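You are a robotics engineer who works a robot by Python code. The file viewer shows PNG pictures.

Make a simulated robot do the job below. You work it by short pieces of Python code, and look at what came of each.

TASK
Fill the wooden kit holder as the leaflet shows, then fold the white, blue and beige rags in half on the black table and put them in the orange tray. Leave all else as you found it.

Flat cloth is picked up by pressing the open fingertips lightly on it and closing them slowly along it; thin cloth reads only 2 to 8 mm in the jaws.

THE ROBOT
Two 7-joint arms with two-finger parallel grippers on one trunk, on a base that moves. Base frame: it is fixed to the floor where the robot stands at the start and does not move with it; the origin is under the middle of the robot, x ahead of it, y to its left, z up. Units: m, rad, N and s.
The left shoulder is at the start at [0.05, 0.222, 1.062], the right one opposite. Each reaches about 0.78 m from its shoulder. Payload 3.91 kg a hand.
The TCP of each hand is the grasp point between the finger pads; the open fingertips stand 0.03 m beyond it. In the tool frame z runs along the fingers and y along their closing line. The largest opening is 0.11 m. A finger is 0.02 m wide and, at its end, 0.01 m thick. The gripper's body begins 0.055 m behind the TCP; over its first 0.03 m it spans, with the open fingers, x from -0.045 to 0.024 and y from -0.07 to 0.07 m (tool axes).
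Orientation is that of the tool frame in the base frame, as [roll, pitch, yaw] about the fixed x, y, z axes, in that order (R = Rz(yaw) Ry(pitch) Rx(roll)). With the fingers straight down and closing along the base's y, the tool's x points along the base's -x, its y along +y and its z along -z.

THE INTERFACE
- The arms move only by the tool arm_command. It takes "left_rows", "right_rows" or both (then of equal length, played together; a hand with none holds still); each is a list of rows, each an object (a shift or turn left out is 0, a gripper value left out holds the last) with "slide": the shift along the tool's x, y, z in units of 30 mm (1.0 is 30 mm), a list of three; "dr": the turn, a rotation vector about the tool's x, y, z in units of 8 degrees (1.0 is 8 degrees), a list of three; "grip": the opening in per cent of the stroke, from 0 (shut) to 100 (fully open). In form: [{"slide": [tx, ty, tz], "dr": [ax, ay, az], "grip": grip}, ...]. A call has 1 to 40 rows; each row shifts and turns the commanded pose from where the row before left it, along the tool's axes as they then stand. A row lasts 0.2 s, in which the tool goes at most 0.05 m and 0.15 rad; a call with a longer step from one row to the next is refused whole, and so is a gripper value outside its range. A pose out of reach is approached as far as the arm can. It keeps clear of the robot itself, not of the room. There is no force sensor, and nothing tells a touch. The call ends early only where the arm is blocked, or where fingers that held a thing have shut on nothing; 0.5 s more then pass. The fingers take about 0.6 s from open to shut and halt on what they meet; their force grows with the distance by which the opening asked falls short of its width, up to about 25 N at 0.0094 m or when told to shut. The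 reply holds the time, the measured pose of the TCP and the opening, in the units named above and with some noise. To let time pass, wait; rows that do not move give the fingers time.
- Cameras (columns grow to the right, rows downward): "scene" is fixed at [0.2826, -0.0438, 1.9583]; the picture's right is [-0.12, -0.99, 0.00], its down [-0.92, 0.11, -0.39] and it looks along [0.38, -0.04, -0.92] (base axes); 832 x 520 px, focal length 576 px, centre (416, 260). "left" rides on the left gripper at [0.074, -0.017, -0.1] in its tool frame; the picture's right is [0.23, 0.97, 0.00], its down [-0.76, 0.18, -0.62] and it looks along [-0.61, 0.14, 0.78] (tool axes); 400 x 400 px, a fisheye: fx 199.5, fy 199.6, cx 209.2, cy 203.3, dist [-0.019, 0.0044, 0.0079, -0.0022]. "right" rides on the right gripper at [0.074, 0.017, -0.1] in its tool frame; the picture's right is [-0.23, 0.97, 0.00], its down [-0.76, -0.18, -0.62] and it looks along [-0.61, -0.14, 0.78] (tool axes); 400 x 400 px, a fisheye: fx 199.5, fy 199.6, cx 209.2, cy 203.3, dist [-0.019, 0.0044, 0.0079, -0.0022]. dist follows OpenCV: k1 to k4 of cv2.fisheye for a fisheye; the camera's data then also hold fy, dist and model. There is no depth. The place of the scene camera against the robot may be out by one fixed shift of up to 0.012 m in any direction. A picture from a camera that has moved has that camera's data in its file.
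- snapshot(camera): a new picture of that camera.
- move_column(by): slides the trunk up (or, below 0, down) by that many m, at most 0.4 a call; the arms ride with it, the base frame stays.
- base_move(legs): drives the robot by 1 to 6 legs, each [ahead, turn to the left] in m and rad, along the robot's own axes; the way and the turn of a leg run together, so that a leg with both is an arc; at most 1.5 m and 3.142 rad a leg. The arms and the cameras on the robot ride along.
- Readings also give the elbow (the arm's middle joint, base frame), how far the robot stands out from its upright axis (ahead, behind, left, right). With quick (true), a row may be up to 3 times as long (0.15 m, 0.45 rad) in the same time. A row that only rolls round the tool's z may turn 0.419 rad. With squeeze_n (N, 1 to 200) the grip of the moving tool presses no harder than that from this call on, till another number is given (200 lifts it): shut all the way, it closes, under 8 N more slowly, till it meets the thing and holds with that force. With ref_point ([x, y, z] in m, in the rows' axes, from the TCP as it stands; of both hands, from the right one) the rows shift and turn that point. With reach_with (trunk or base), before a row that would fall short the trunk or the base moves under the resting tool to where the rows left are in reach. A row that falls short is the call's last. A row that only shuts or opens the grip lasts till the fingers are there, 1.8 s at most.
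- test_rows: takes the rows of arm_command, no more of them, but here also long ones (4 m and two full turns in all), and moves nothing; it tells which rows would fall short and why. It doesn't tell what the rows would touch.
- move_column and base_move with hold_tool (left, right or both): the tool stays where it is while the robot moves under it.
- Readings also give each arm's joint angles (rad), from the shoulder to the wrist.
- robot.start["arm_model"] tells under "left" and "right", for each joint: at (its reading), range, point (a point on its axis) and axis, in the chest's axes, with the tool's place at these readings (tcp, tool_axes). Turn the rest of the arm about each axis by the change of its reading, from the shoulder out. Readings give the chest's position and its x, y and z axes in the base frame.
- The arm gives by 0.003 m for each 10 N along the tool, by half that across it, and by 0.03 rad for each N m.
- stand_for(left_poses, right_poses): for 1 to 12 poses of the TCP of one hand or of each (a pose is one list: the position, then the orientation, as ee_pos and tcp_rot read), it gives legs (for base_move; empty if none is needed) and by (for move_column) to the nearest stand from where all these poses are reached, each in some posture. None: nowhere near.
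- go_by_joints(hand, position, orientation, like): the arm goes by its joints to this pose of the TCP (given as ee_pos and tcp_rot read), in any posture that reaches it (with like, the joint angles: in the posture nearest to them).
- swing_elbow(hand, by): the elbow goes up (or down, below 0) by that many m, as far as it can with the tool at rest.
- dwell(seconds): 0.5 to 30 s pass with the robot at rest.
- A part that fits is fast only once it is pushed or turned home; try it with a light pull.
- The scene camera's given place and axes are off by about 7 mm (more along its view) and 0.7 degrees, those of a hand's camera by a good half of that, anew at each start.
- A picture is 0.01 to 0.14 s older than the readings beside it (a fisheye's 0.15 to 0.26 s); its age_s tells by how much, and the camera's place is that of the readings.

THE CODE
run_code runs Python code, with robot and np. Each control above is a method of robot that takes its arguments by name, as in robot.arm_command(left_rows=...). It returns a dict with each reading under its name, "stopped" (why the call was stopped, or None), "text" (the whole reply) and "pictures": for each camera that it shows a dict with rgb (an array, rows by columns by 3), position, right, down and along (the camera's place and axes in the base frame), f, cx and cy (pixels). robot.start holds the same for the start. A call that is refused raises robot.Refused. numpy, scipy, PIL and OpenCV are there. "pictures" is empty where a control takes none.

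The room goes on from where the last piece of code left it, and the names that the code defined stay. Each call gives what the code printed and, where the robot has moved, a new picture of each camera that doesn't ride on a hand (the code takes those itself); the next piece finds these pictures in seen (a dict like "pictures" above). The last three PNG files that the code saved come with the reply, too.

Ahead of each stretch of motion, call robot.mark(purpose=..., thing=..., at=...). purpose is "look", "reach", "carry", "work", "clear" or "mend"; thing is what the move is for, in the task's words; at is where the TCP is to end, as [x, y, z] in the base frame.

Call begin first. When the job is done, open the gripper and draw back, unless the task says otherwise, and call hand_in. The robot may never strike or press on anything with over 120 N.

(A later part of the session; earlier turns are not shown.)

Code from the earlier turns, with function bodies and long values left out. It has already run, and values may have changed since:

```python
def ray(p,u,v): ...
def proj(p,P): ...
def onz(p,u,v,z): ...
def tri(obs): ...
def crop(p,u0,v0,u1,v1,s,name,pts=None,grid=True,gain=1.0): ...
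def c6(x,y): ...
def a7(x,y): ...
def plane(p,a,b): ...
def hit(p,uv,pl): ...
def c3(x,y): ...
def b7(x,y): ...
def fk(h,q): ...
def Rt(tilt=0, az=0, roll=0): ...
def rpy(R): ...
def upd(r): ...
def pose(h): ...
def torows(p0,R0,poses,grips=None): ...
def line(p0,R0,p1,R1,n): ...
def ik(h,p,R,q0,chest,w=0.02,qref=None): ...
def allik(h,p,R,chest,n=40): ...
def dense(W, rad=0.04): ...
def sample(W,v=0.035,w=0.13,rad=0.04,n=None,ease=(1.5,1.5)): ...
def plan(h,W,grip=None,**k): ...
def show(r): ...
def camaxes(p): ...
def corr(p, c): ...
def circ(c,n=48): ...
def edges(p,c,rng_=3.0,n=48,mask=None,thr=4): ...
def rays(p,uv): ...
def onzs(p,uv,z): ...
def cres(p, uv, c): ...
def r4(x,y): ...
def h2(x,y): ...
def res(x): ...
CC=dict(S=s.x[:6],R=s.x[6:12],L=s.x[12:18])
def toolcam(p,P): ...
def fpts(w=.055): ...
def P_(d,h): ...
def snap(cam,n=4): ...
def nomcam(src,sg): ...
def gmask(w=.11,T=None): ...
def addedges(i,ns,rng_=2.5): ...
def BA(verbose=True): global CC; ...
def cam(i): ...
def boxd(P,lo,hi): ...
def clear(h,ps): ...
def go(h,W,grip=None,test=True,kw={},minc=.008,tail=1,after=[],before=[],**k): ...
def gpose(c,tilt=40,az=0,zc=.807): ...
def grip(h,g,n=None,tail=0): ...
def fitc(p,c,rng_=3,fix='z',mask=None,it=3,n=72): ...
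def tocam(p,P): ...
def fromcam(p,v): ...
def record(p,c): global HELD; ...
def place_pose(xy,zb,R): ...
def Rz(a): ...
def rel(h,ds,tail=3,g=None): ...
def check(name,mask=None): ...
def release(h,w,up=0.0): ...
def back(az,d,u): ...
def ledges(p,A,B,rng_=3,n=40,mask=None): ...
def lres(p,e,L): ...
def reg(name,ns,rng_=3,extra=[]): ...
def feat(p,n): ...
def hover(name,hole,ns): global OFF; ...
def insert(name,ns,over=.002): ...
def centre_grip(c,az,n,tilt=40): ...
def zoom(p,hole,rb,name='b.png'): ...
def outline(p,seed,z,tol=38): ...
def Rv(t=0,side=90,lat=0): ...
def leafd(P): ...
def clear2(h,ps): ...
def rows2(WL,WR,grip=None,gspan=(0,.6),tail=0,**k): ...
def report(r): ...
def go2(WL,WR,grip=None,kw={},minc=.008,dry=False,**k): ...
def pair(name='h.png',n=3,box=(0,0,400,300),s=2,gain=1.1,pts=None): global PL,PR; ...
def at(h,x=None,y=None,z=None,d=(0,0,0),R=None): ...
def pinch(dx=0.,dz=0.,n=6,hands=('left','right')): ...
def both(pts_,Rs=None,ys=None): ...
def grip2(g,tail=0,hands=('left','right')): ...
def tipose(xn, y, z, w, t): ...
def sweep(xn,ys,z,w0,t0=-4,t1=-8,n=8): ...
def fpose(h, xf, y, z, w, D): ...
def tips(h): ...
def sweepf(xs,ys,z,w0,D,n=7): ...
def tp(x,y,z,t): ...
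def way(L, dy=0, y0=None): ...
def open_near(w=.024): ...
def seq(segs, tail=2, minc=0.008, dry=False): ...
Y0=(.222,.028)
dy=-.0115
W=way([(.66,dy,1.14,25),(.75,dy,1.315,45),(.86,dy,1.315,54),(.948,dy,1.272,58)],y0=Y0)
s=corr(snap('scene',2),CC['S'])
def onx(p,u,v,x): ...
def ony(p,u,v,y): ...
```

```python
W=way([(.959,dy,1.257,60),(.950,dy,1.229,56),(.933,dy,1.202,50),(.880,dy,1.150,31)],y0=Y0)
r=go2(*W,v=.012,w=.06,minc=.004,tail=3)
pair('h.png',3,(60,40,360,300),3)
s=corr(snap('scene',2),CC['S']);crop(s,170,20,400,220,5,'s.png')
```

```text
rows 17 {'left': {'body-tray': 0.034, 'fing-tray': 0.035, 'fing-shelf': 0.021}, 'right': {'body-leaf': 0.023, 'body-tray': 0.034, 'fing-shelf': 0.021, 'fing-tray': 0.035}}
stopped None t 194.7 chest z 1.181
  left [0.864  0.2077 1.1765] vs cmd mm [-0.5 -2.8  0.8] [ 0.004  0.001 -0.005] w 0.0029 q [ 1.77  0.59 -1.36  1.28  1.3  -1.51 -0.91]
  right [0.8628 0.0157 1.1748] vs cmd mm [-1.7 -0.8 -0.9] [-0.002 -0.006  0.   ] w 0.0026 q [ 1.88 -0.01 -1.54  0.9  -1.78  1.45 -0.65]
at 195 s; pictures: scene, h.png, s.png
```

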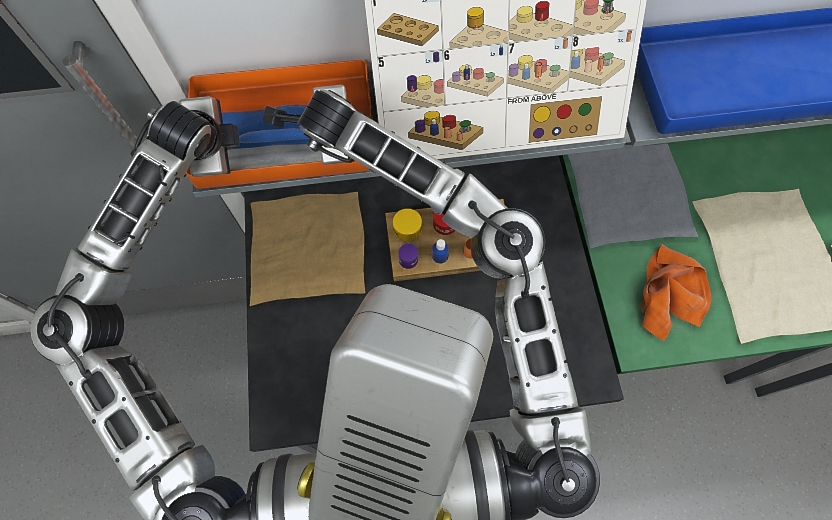

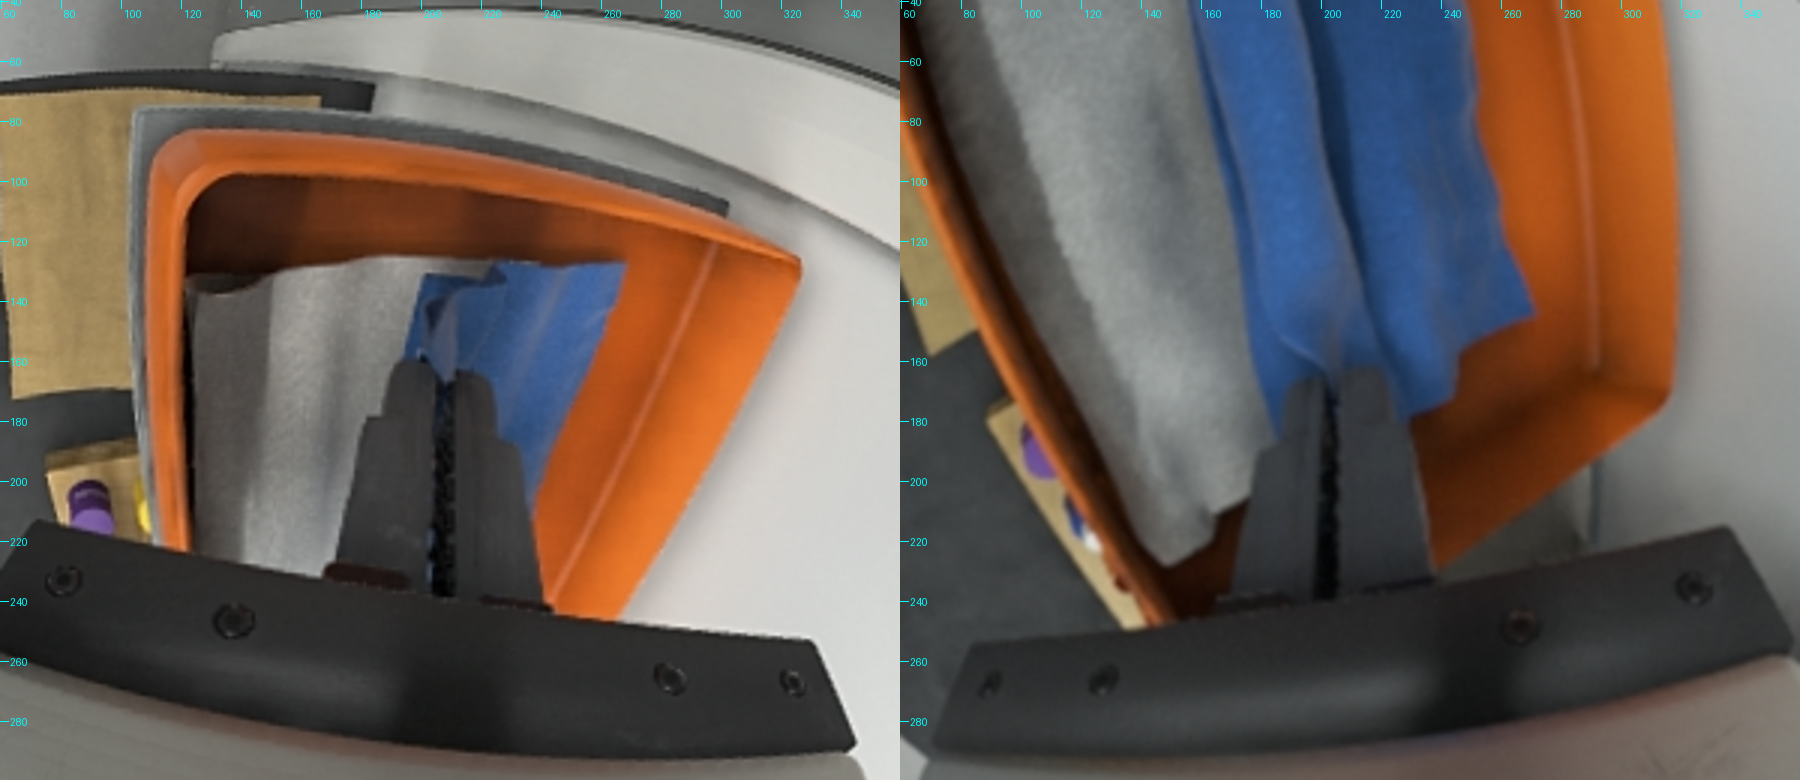

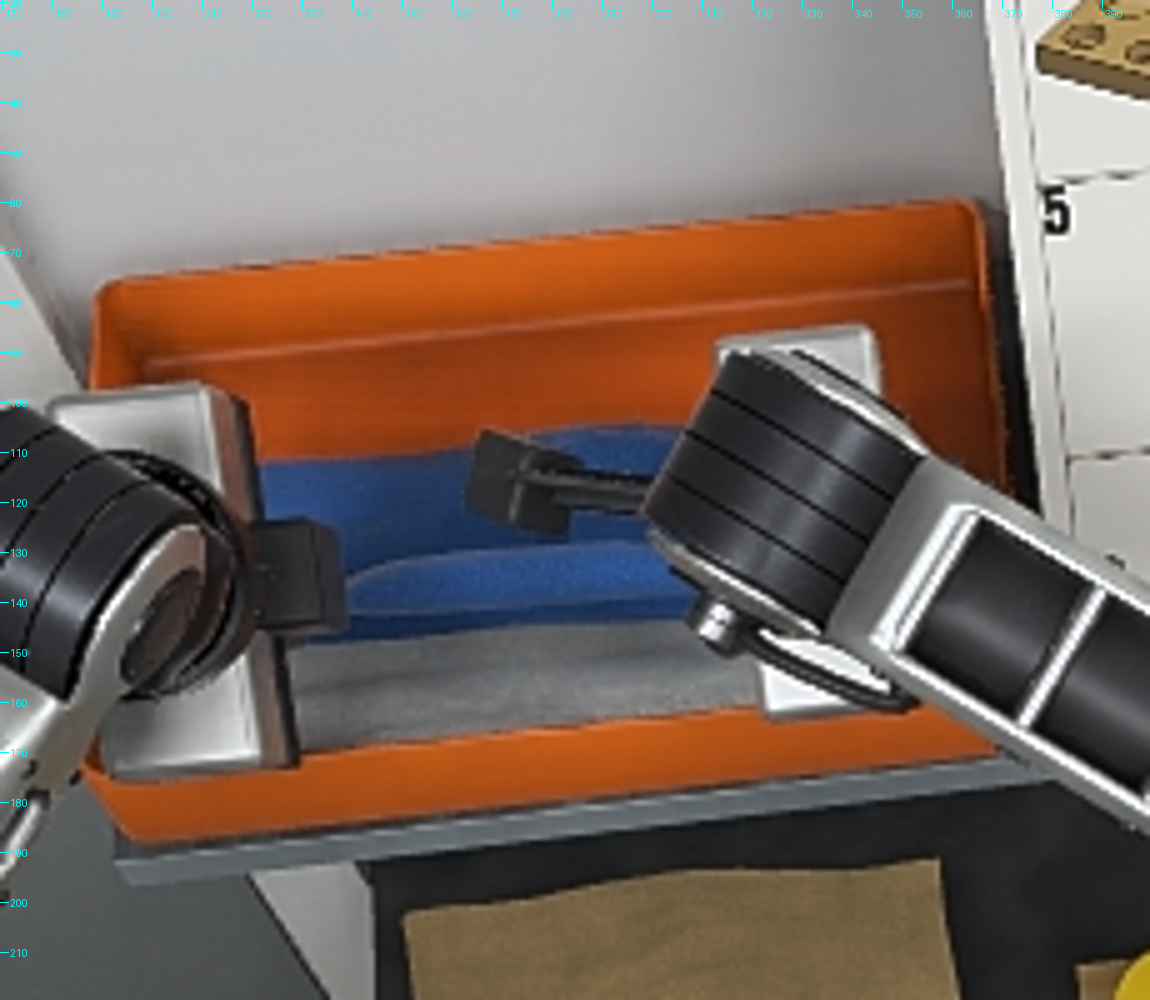

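```python
print(onz(PL,268,127,1.12),onz(PR,271,144,1.12),onz(s,230,112,1.12),onz(s,295,104,1.12))
W=way([(.853,dy,1.147,21)],y0=Y0)
r=go2(*W,v=.010,w=.06,minc=.004,tail=3)
pair('h.png',3,(100,60,320,280),4,gain=1.4)
s=corr(snap('scene',2),CC['S']);crop(s,170,20,400,220,5,'s.png')
```

```text
[0.9658 0.2388 1.12  ] [ 0.9776 -0.0035  1.12  ] [0.9578 0.207  1.12  ] [0.9609 0.0917 1.12  ]
rows 8 {'left': {'fing-shelf': 0.018, 'fing-tray': 0.015}, 'right': {'body-leaf': 0.023, 'fing-shelf': 0.018, 'fing-tray': 0.015}}
stopped None t 196.4 chest z 1.181
  left [0.8422 0.2082 1.1761] vs cmd mm [-0.  -2.3  1.1] [ 0.002 -0.002 -0.007] w 0.0029 q [ 1.79  0.55 -1.34  1.2   1.4  -1.66 -0.95]
  right [0.8413 0.0162 1.1746] vs cmd mm [-0.9 -0.3 -0.4] [ 0.    -0.003  0.   ] w 0.0026 q [ 1.88 -0.06 -1.5   0.78 -1.66  1.59 -0.73]
at 196 s; pictures: scene, h.png, s.png
```

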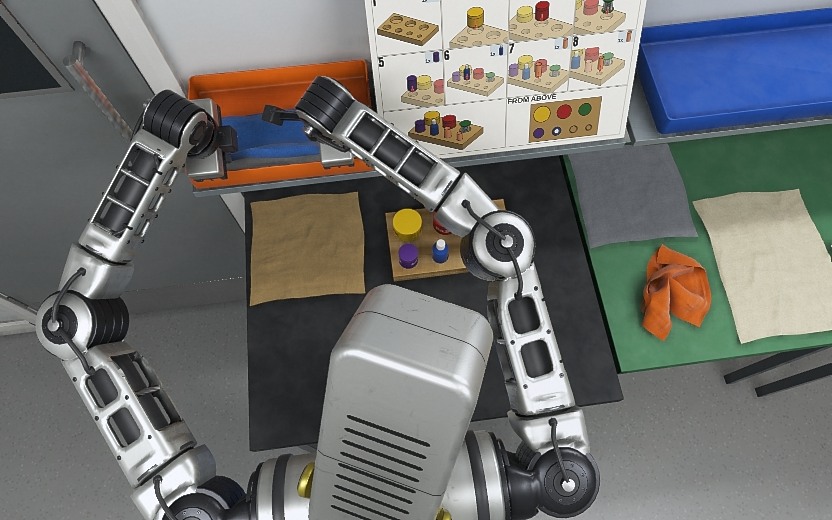

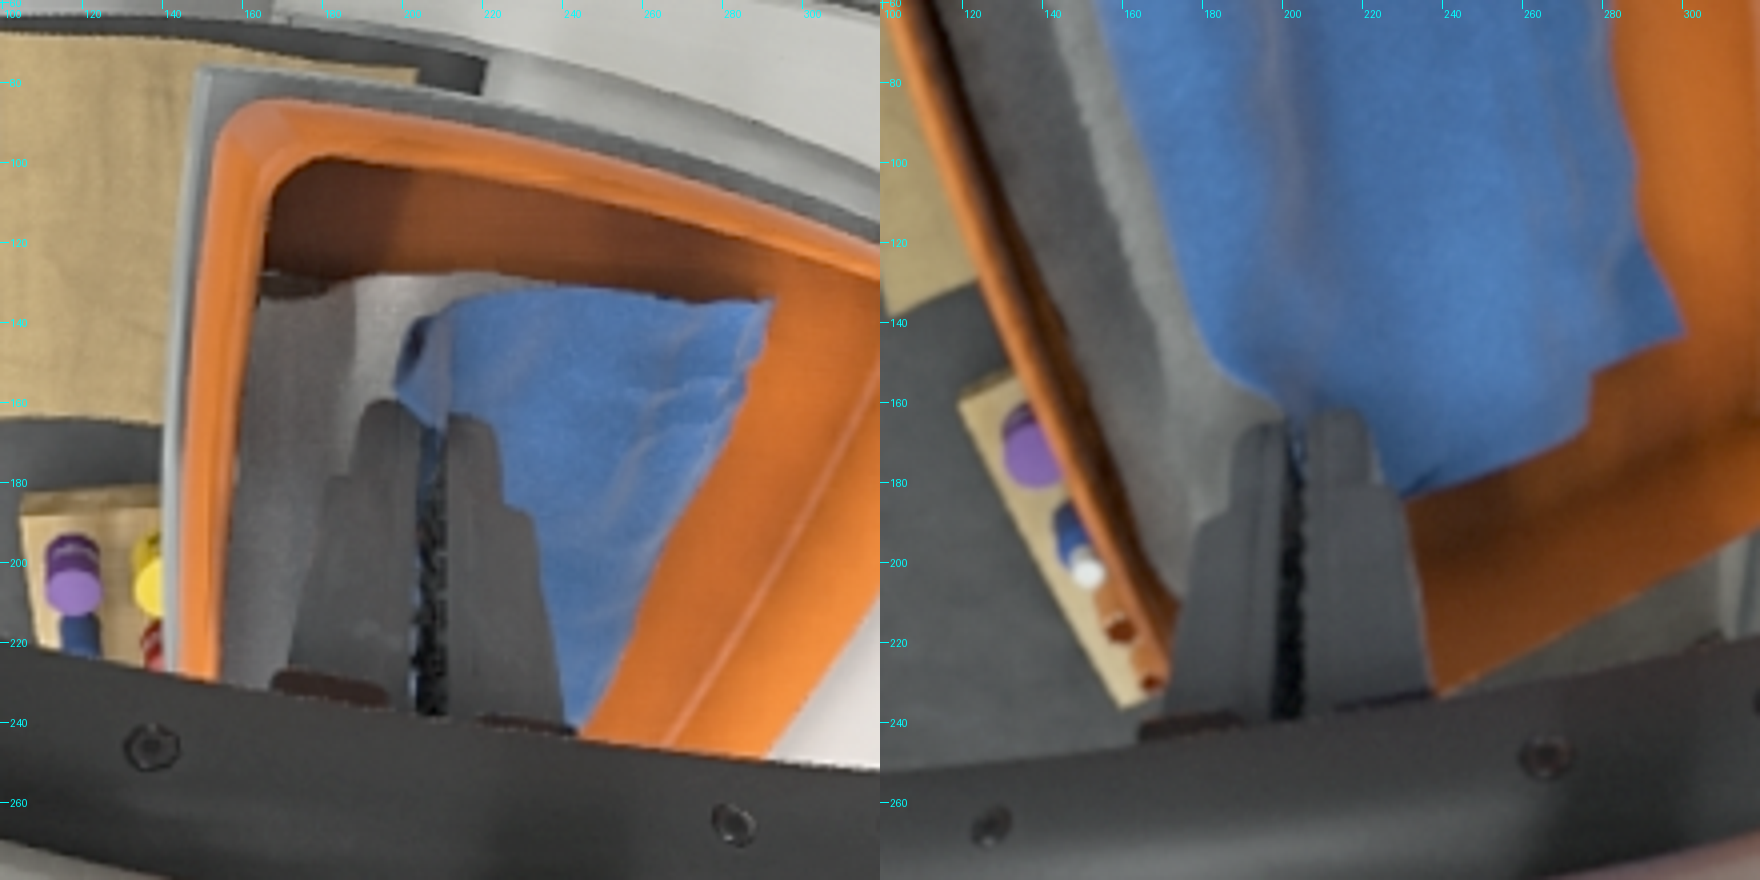

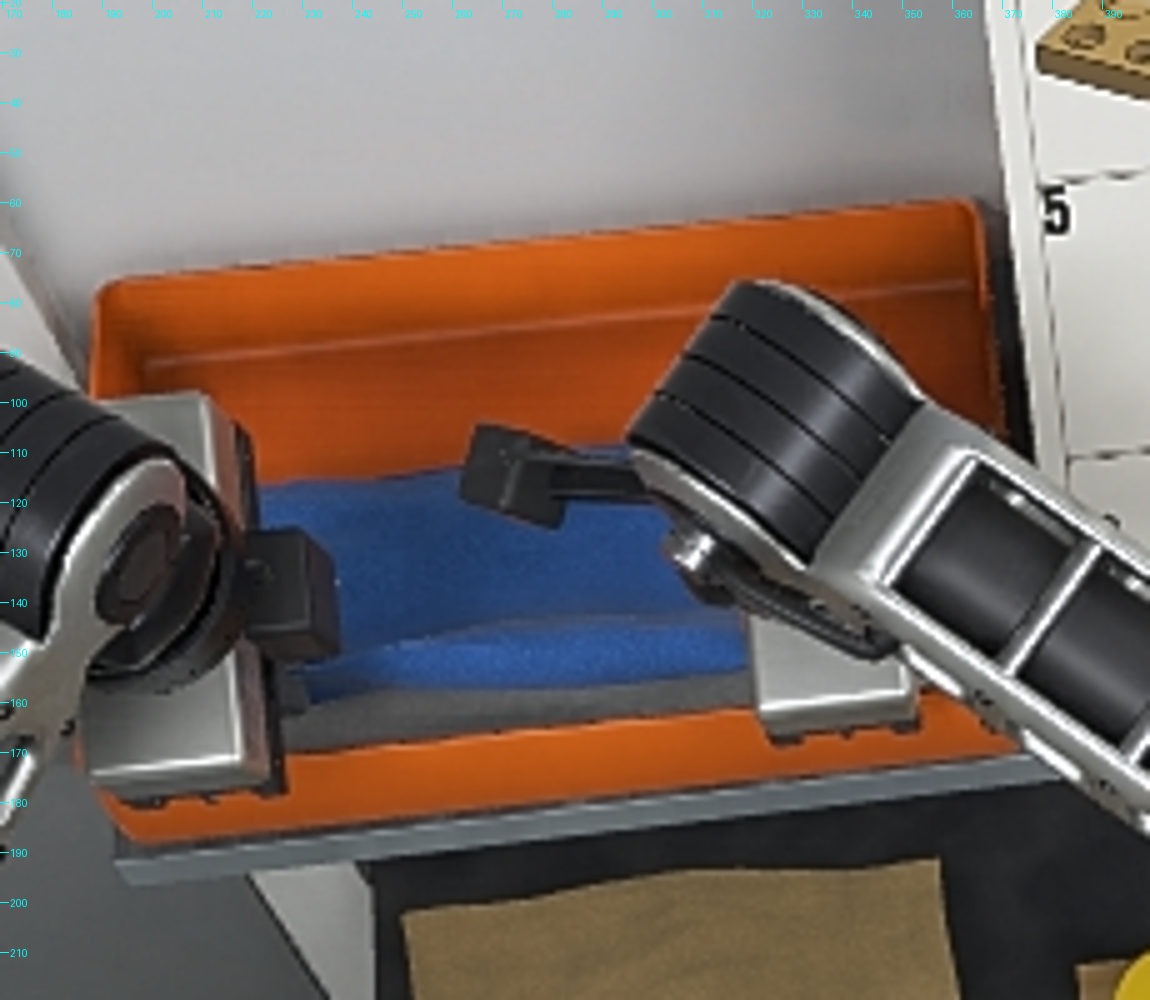

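```python
print(onz(PL,293,134,1.122),onz(PL,286,152,1.122),onz(PR,301,143,1.122),onz(PR,276,166,1.122),onz(PR,277,153,1.122))
crop(PR,200,80,320,200,8,'a.png',gain=1.6)
```

```text
[0.9521 0.2428 1.122 ] [0.9527 0.221  1.122 ] [ 0.9721 -0.0023  1.122 ] [ 0.9341 -0.0186  1.122 ] [ 0.9365 -0.0039  1.122 ]
at 196 s; pictures: a.png
```

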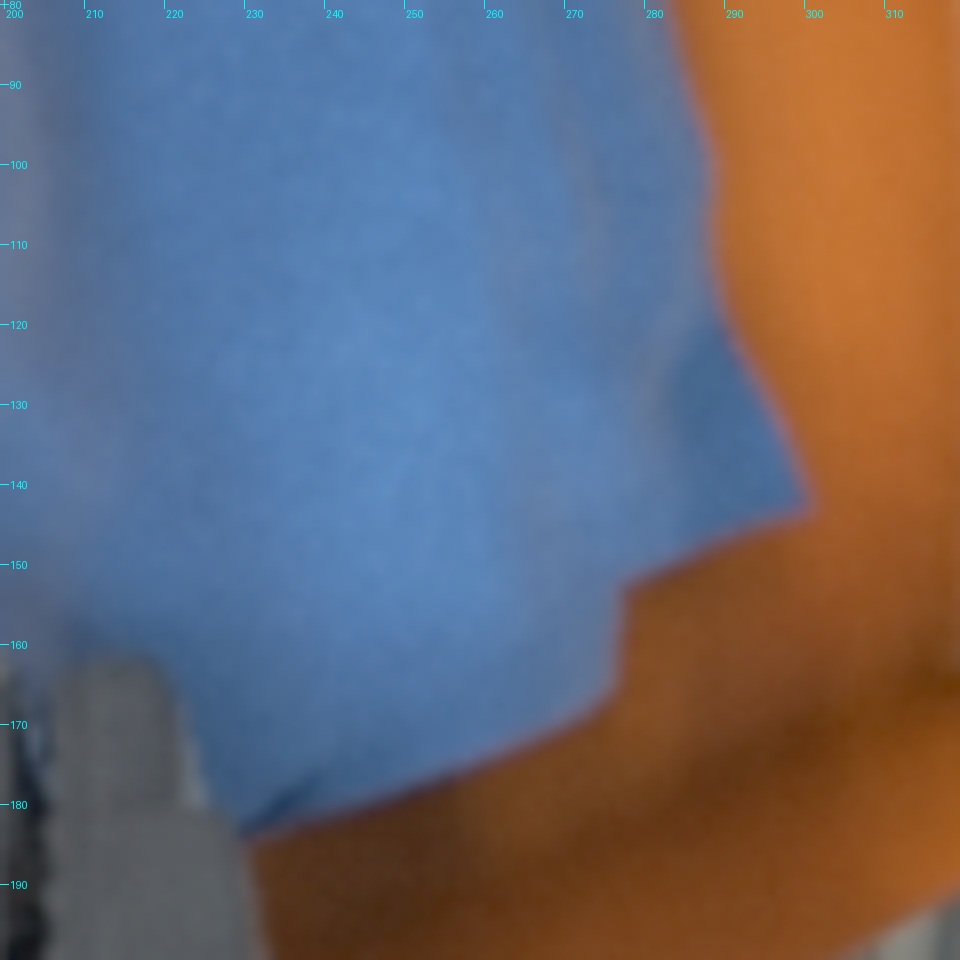

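```python
WL=[tp(.851,.2105,1.149,20)];WR=[tp(.836,.0150,1.158,20)]
r=go2(WL,WR,n=4,minc=.003,tail=3)
pair('h.png',3,(100,60,320,280),4,gain=1.4)
```

```text
rows 7 {'left': {'fing-shelf': 0.018, 'fing-tray': 0.015}, 'right': {'body-leaf': 0.023, 'fing-shelf': 0.019, 'fing-tray': 0.003}}
stopped None t 197.9 chest z 1.181
  left [0.8406 0.2084 1.1778] vs cmd mm [-0.1 -2.1  0.6] [ 0.003 -0.006 -0.007] w 0.0029 q [ 1.8   0.55 -1.34  1.19  1.41 -1.68 -0.95]
  right [0.8249 0.015  1.1859] vs cmd mm [-0.8  0.  -0.3] [ 0.    -0.004  0.002] w 0.0026 q [ 1.91 -0.02 -1.48  0.86 -1.64  1.63 -0.69]
at 198 s; pictures: scene, h.png
```

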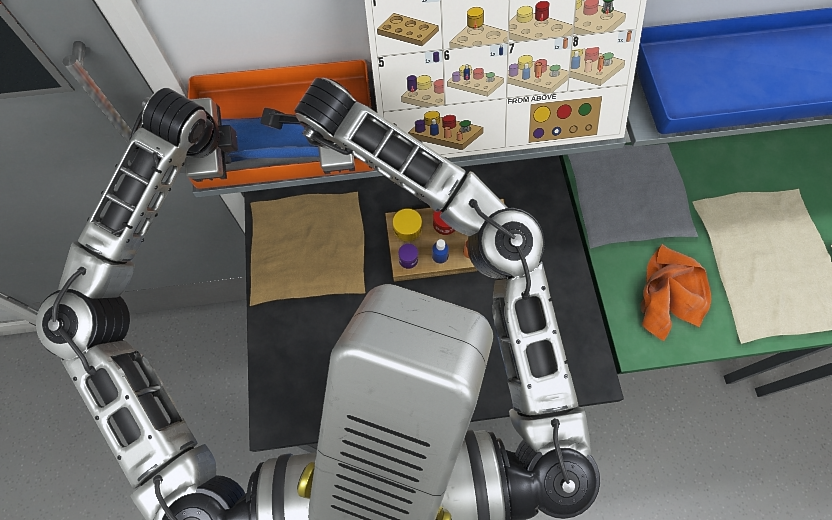

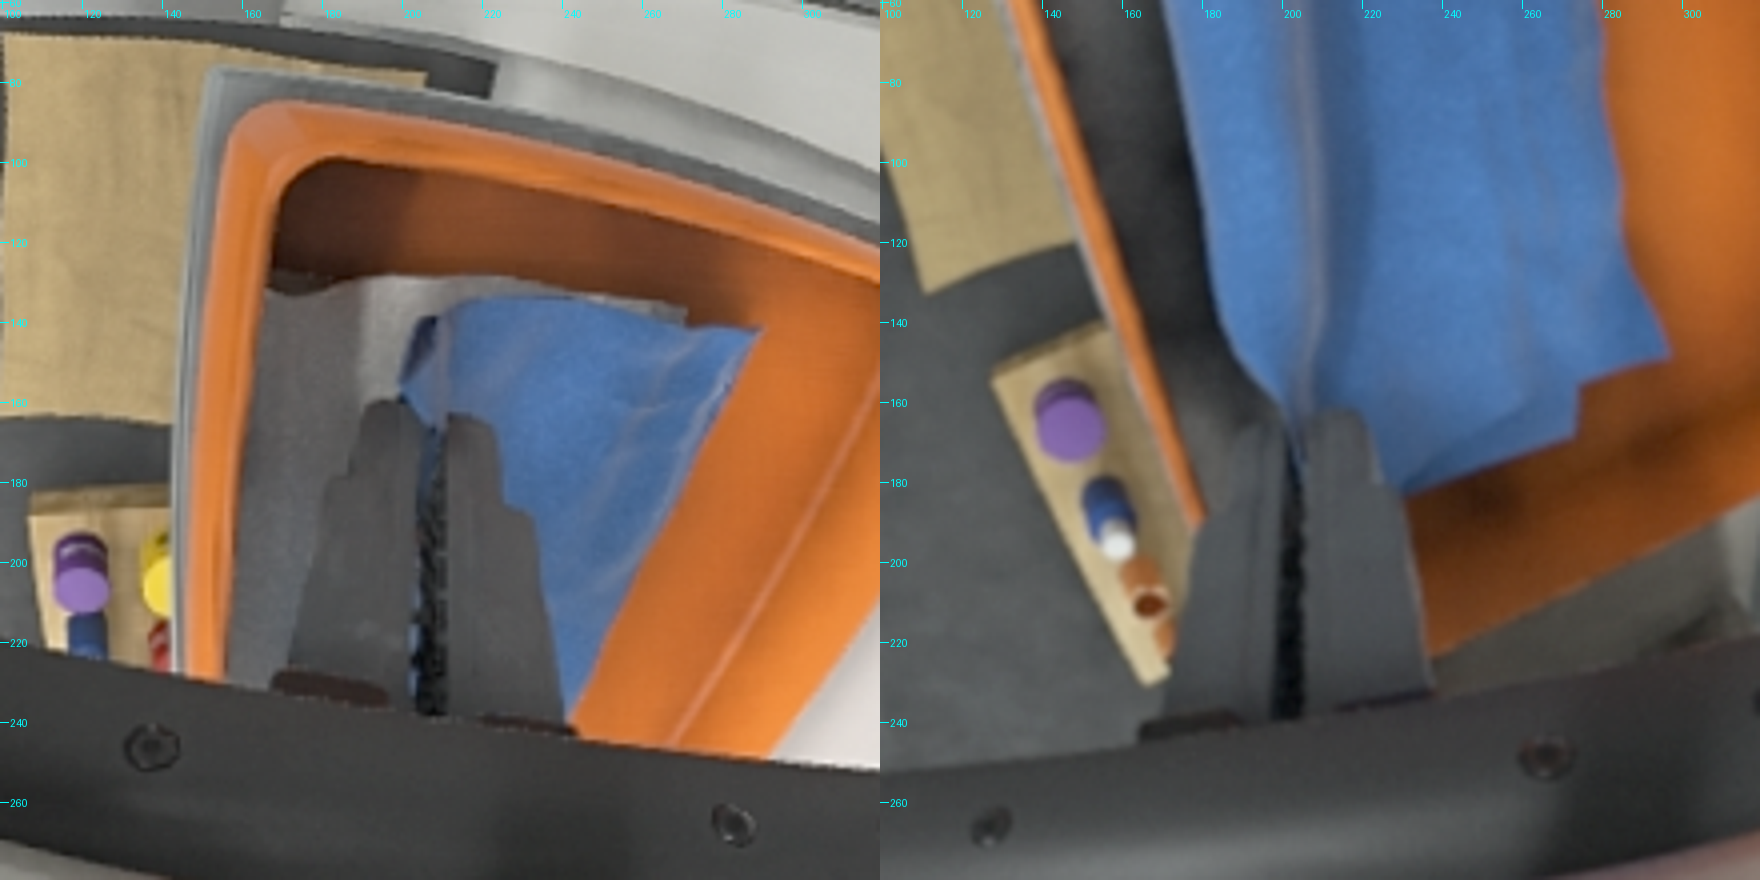

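```python
pair('h.png',5,(0,0,400,300),2,gain=1.4)
for z in (1.120,1.125,1.13,1.135): print(z,onz(PR,297,149,z),onz(PR,273,168,z),onz(PR,274,156,z),onz(PL,290,141,z))
print(PR['position'])
crop(PR,170,20,320,200,6,'a.png',gain=1.8)
s=corr(snap('scene',4),CC['S']);crop(s,200,80,380,190,7,'s.png',gain=1.4)
```

```text
1.12 [ 0.9583 -0.0158  1.12  ] [ 0.9207 -0.0288  1.12  ] [ 0.9232 -0.0142  1.12  ] [0.9521 0.2338 1.12  ]
1.125 [ 0.9538 -0.0127  1.125 ] [ 0.9173 -0.0253  1.125 ] [ 0.9197 -0.0111  1.125 ] [0.9467 0.2354 1.125 ]
1.13 [ 0.9493 -0.0096  1.13  ] [ 0.9139 -0.0218  1.13  ] [ 0.9163 -0.0081  1.13  ] [0.9412 0.237  1.13  ]
1.135 [ 0.9448 -0.0065  1.135 ] [ 0.9106 -0.0183  1.135 ] [ 0.9128 -0.005   1.135 ] [0.9358 0.2387 1.135 ]
[0.8082 0.0875 1.2859]
at 198 s; pictures: h.png, a.png, s.png
```

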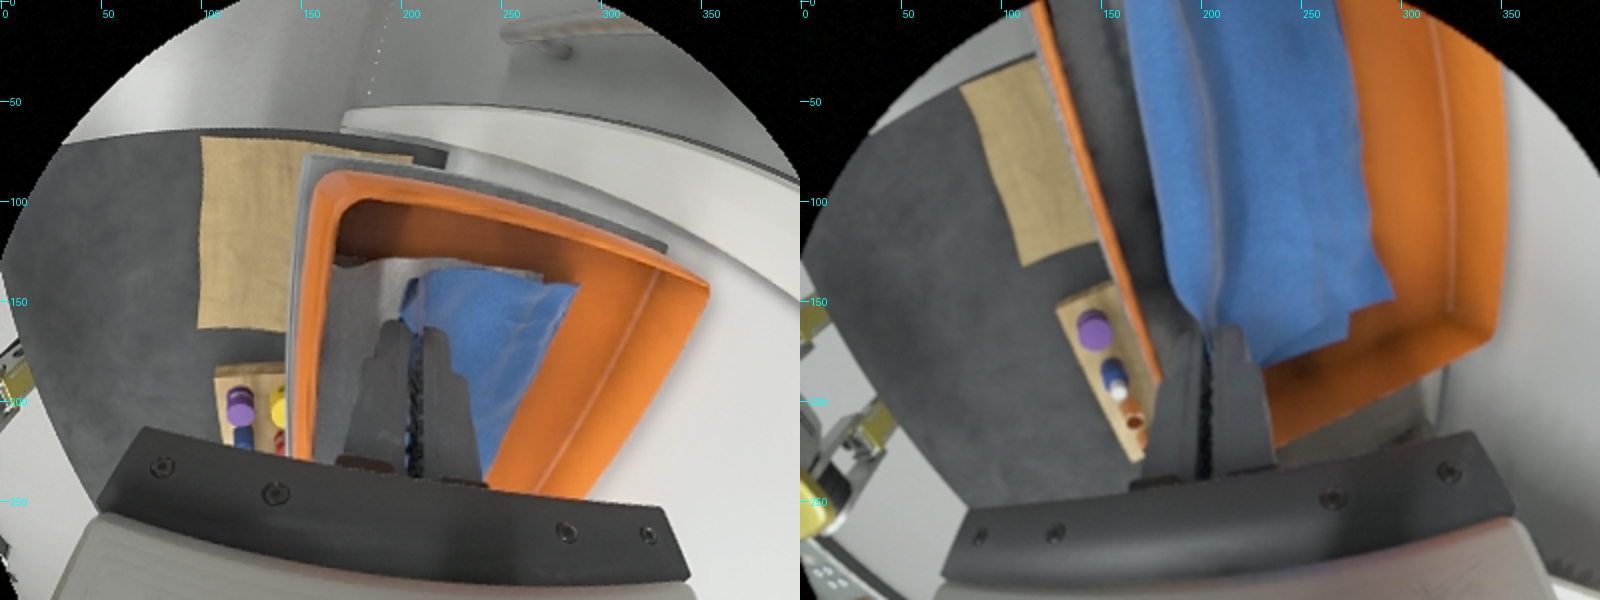

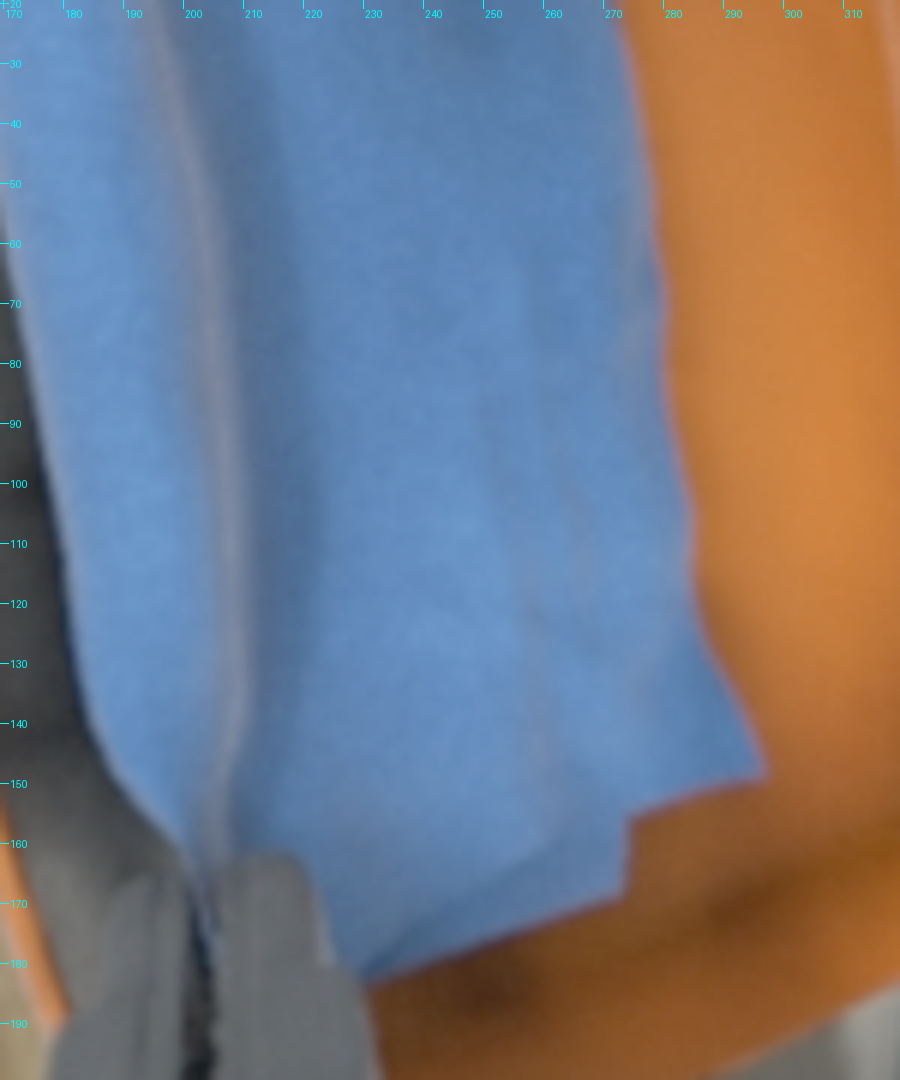

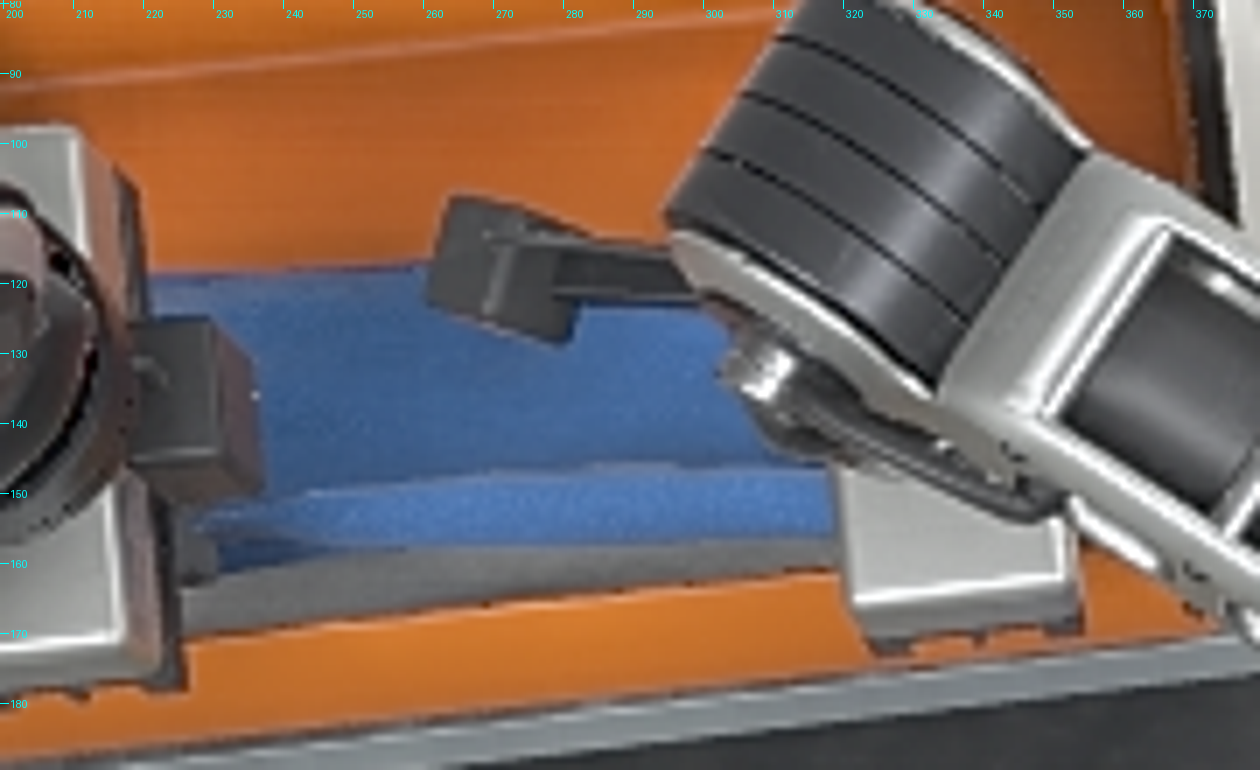

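```python
robot.mark(purpose='mend',thing='blue rag',at=[.865,.114,1.30])
W=way([(.868,dy,1.195,29),(.885,dy,1.245,39),(.885,dy,1.283,44)],y0=Y0)
r=go2(*W,v=.016,w=.06,minc=.002,tail=4)
pair('h.png',4,(60,40,320,280),3,gain=1.3)
s=corr(snap('scene',3),CC['S']);crop(s,170,20,400,220,5,'s.png')
```

```text
rows 14 {'left': {'fing-shelf': 0.025, 'fing-tray': 0.018}, 'right': {'body-leaf': 0.032, 'fing-shelf': 0.033, 'fing-tray': 0.009}}
stopped None t 200.8 chest z 1.1808
  left [0.8634 0.2075 1.3053] vs cmd mm [-0.8 -3.   0.7] [ 0.004 -0.002 -0.005] w 0.0029 q [ 1.96  0.55 -1.29  1.21  1.24 -1.52 -0.95]
  right [0.8622 0.0165 1.304 ] vs cmd mm [-2.   0.  -0.6] [-0.003 -0.009 -0.004] w 0.0026 q [ 2.09 -0.05 -1.51  0.8  -1.82  1.45 -0.71]
at 201 s; pictures: scene, h.png, s.png
```

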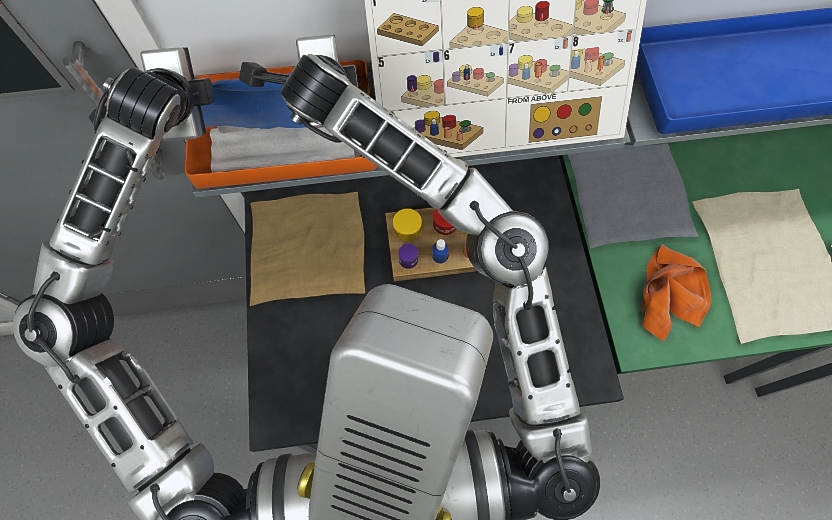

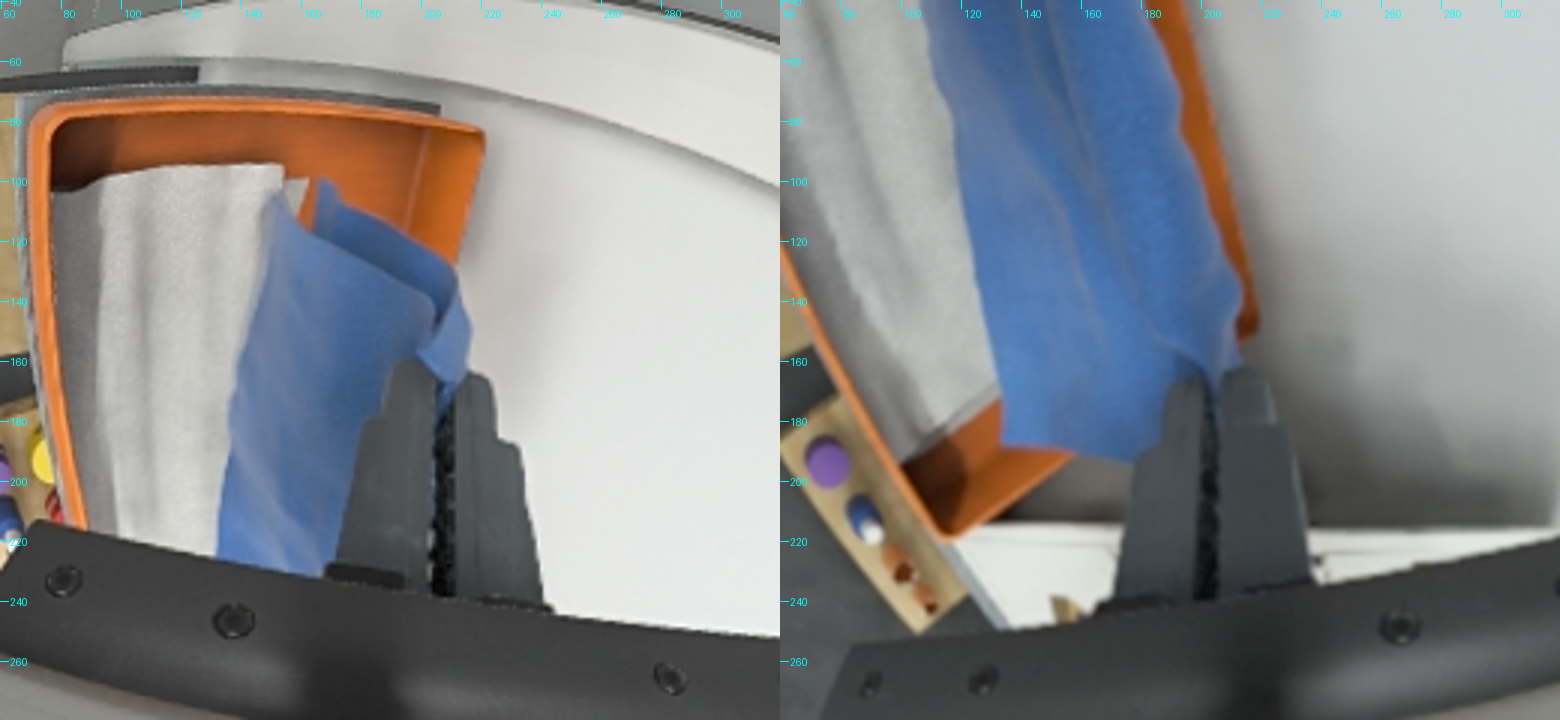

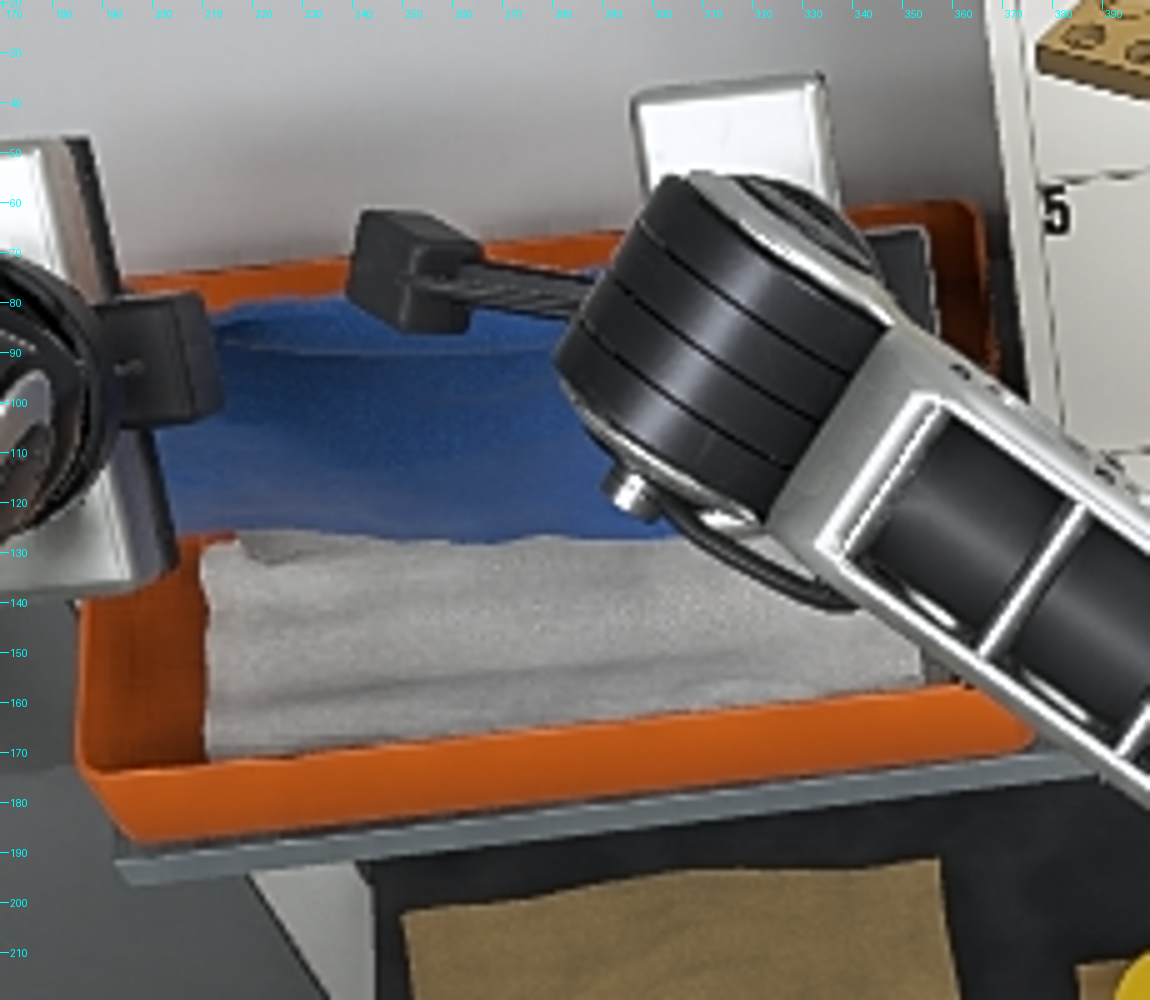

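```python
for x in (.87,.88,.89,.90,.91):
    print(x,'S',[np.round(onx(s,*q,x)[1:],3).tolist() for q in[(205,127),(235,126),(262,128),(300,127)]],'\n   L',[np.round(onx(PL,*q,x)[1:],3).tolist() for q in[(152,104),(143,145),(135,190),(132,220),(167,99)]],'\n   R',[np.round(onx(PR,*q,x)[1:],3).tolist() for q in[(109,50),(118,100),(128,150),(133,188)]])
crop(PR,90,0,250,220,5,'a.png',gain=1.7)
```

```text
0.87 S [[0.223, 1.199], [0.177, 1.194], [0.137, 1.182], [0.077, 1.174]] 
   L [[0.244, 1.22], [0.202, 1.211], [0.139, 1.196], [0.08, 1.184], [0.253, 1.241]] 
   R [[0.134, 1.22], [0.088, 1.2], [0.03, 1.168], [-0.046, 1.104]]
0.88 S [[0.227, 1.186], [0.181, 1.181], [0.14, 1.169], [0.079, 1.161]] 
   L [[0.24, 1.203], [0.193, 1.193], [0.123, 1.176], [0.056, 1.163], [0.25, 1.226]] 
   R [[0.142, 1.193], [0.088, 1.171], [0.02, 1.134], [-0.067, 1.059]]
0.89 S [[0.232, 1.173], [0.184, 1.168], [0.143, 1.155], [0.081, 1.147]] 
   L [[0.236, 1.185], [0.184, 1.175], [0.106, 1.156], [0.033, 1.141], [0.247, 1.212]] 
   R [[0.149, 1.167], [0.088, 1.141], [0.011, 1.099], [-0.088, 1.015]]
0.9 S [[0.236, 1.16], [0.188, 1.155], [0.146, 1.142], [0.083, 1.134]] 
   L [[0.232, 1.168], [0.175, 1.156], [0.09, 1.136], [0.009, 1.12], [0.244, 1.197]] 
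   R [[0.156, 1.14], [0.088, 1.112], [0.002, 1.065], [-0.109, 0.971]]
0.91 S [[0.241, 1.147], [0.192, 1.142], [0.149, 1.129], [0.085, 1.121]] 
   L [[0.228, 1.151], [0.166, 1.138], [0.073, 1.116], [-0.014, 1.099], [0.241, 1.182]] 
   R [[0.163, 1.114], [0.088, 1.082], [-0.007, 1.03], [-0.13, 0.926]]
at 201 s; pictures: a.png
```

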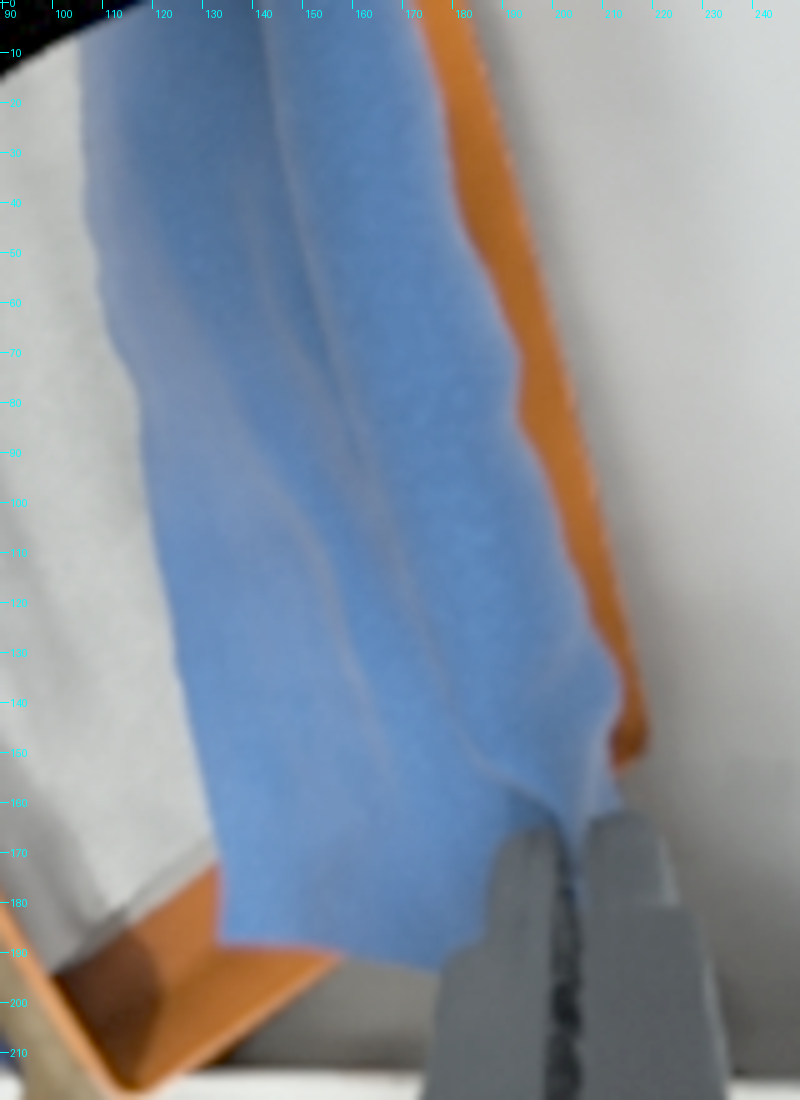

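```python
LL=[(.968,.2085,1.284,62),(.970,.2085,1.264,64)]
RR=[(.992,.0165,1.284,66),(.994,.0165,1.264,68)]
r=go2([tp(*q) for q in LL],[tp(*q) for q in RR],v=.016,w=.07,minc=.004,tail=4)
if r:
    pair('h.png',4,(60,40,320,280),3,gain=1.3)
    s=corr(snap('scene',3),CC['S']);crop(s,170,20,400,220,5,'s.png')
```

```text
rows 13 {'left': {}, 'right': {'body-leaf': 0.023}}
stopped None t 204.1 chest z 1.1805
  left [0.9428 0.2054 1.2777] vs cmd mm [-0.2 -3.1  0.5] [ 0.005  0.001 -0.004] w 0.0029 q [ 1.82  0.54 -1.36  1.19  0.95 -1.08 -0.85]
  right [0.964  0.0165 1.2756] vs cmd mm [-2.2  0.   0.4] [-0.004 -0.005 -0.005] w 0.0026 q [ 1.94 -0.12 -1.69  0.65 -2.15  0.96 -0.56]
at 205 s; pictures: scene, h.png, s.png
```

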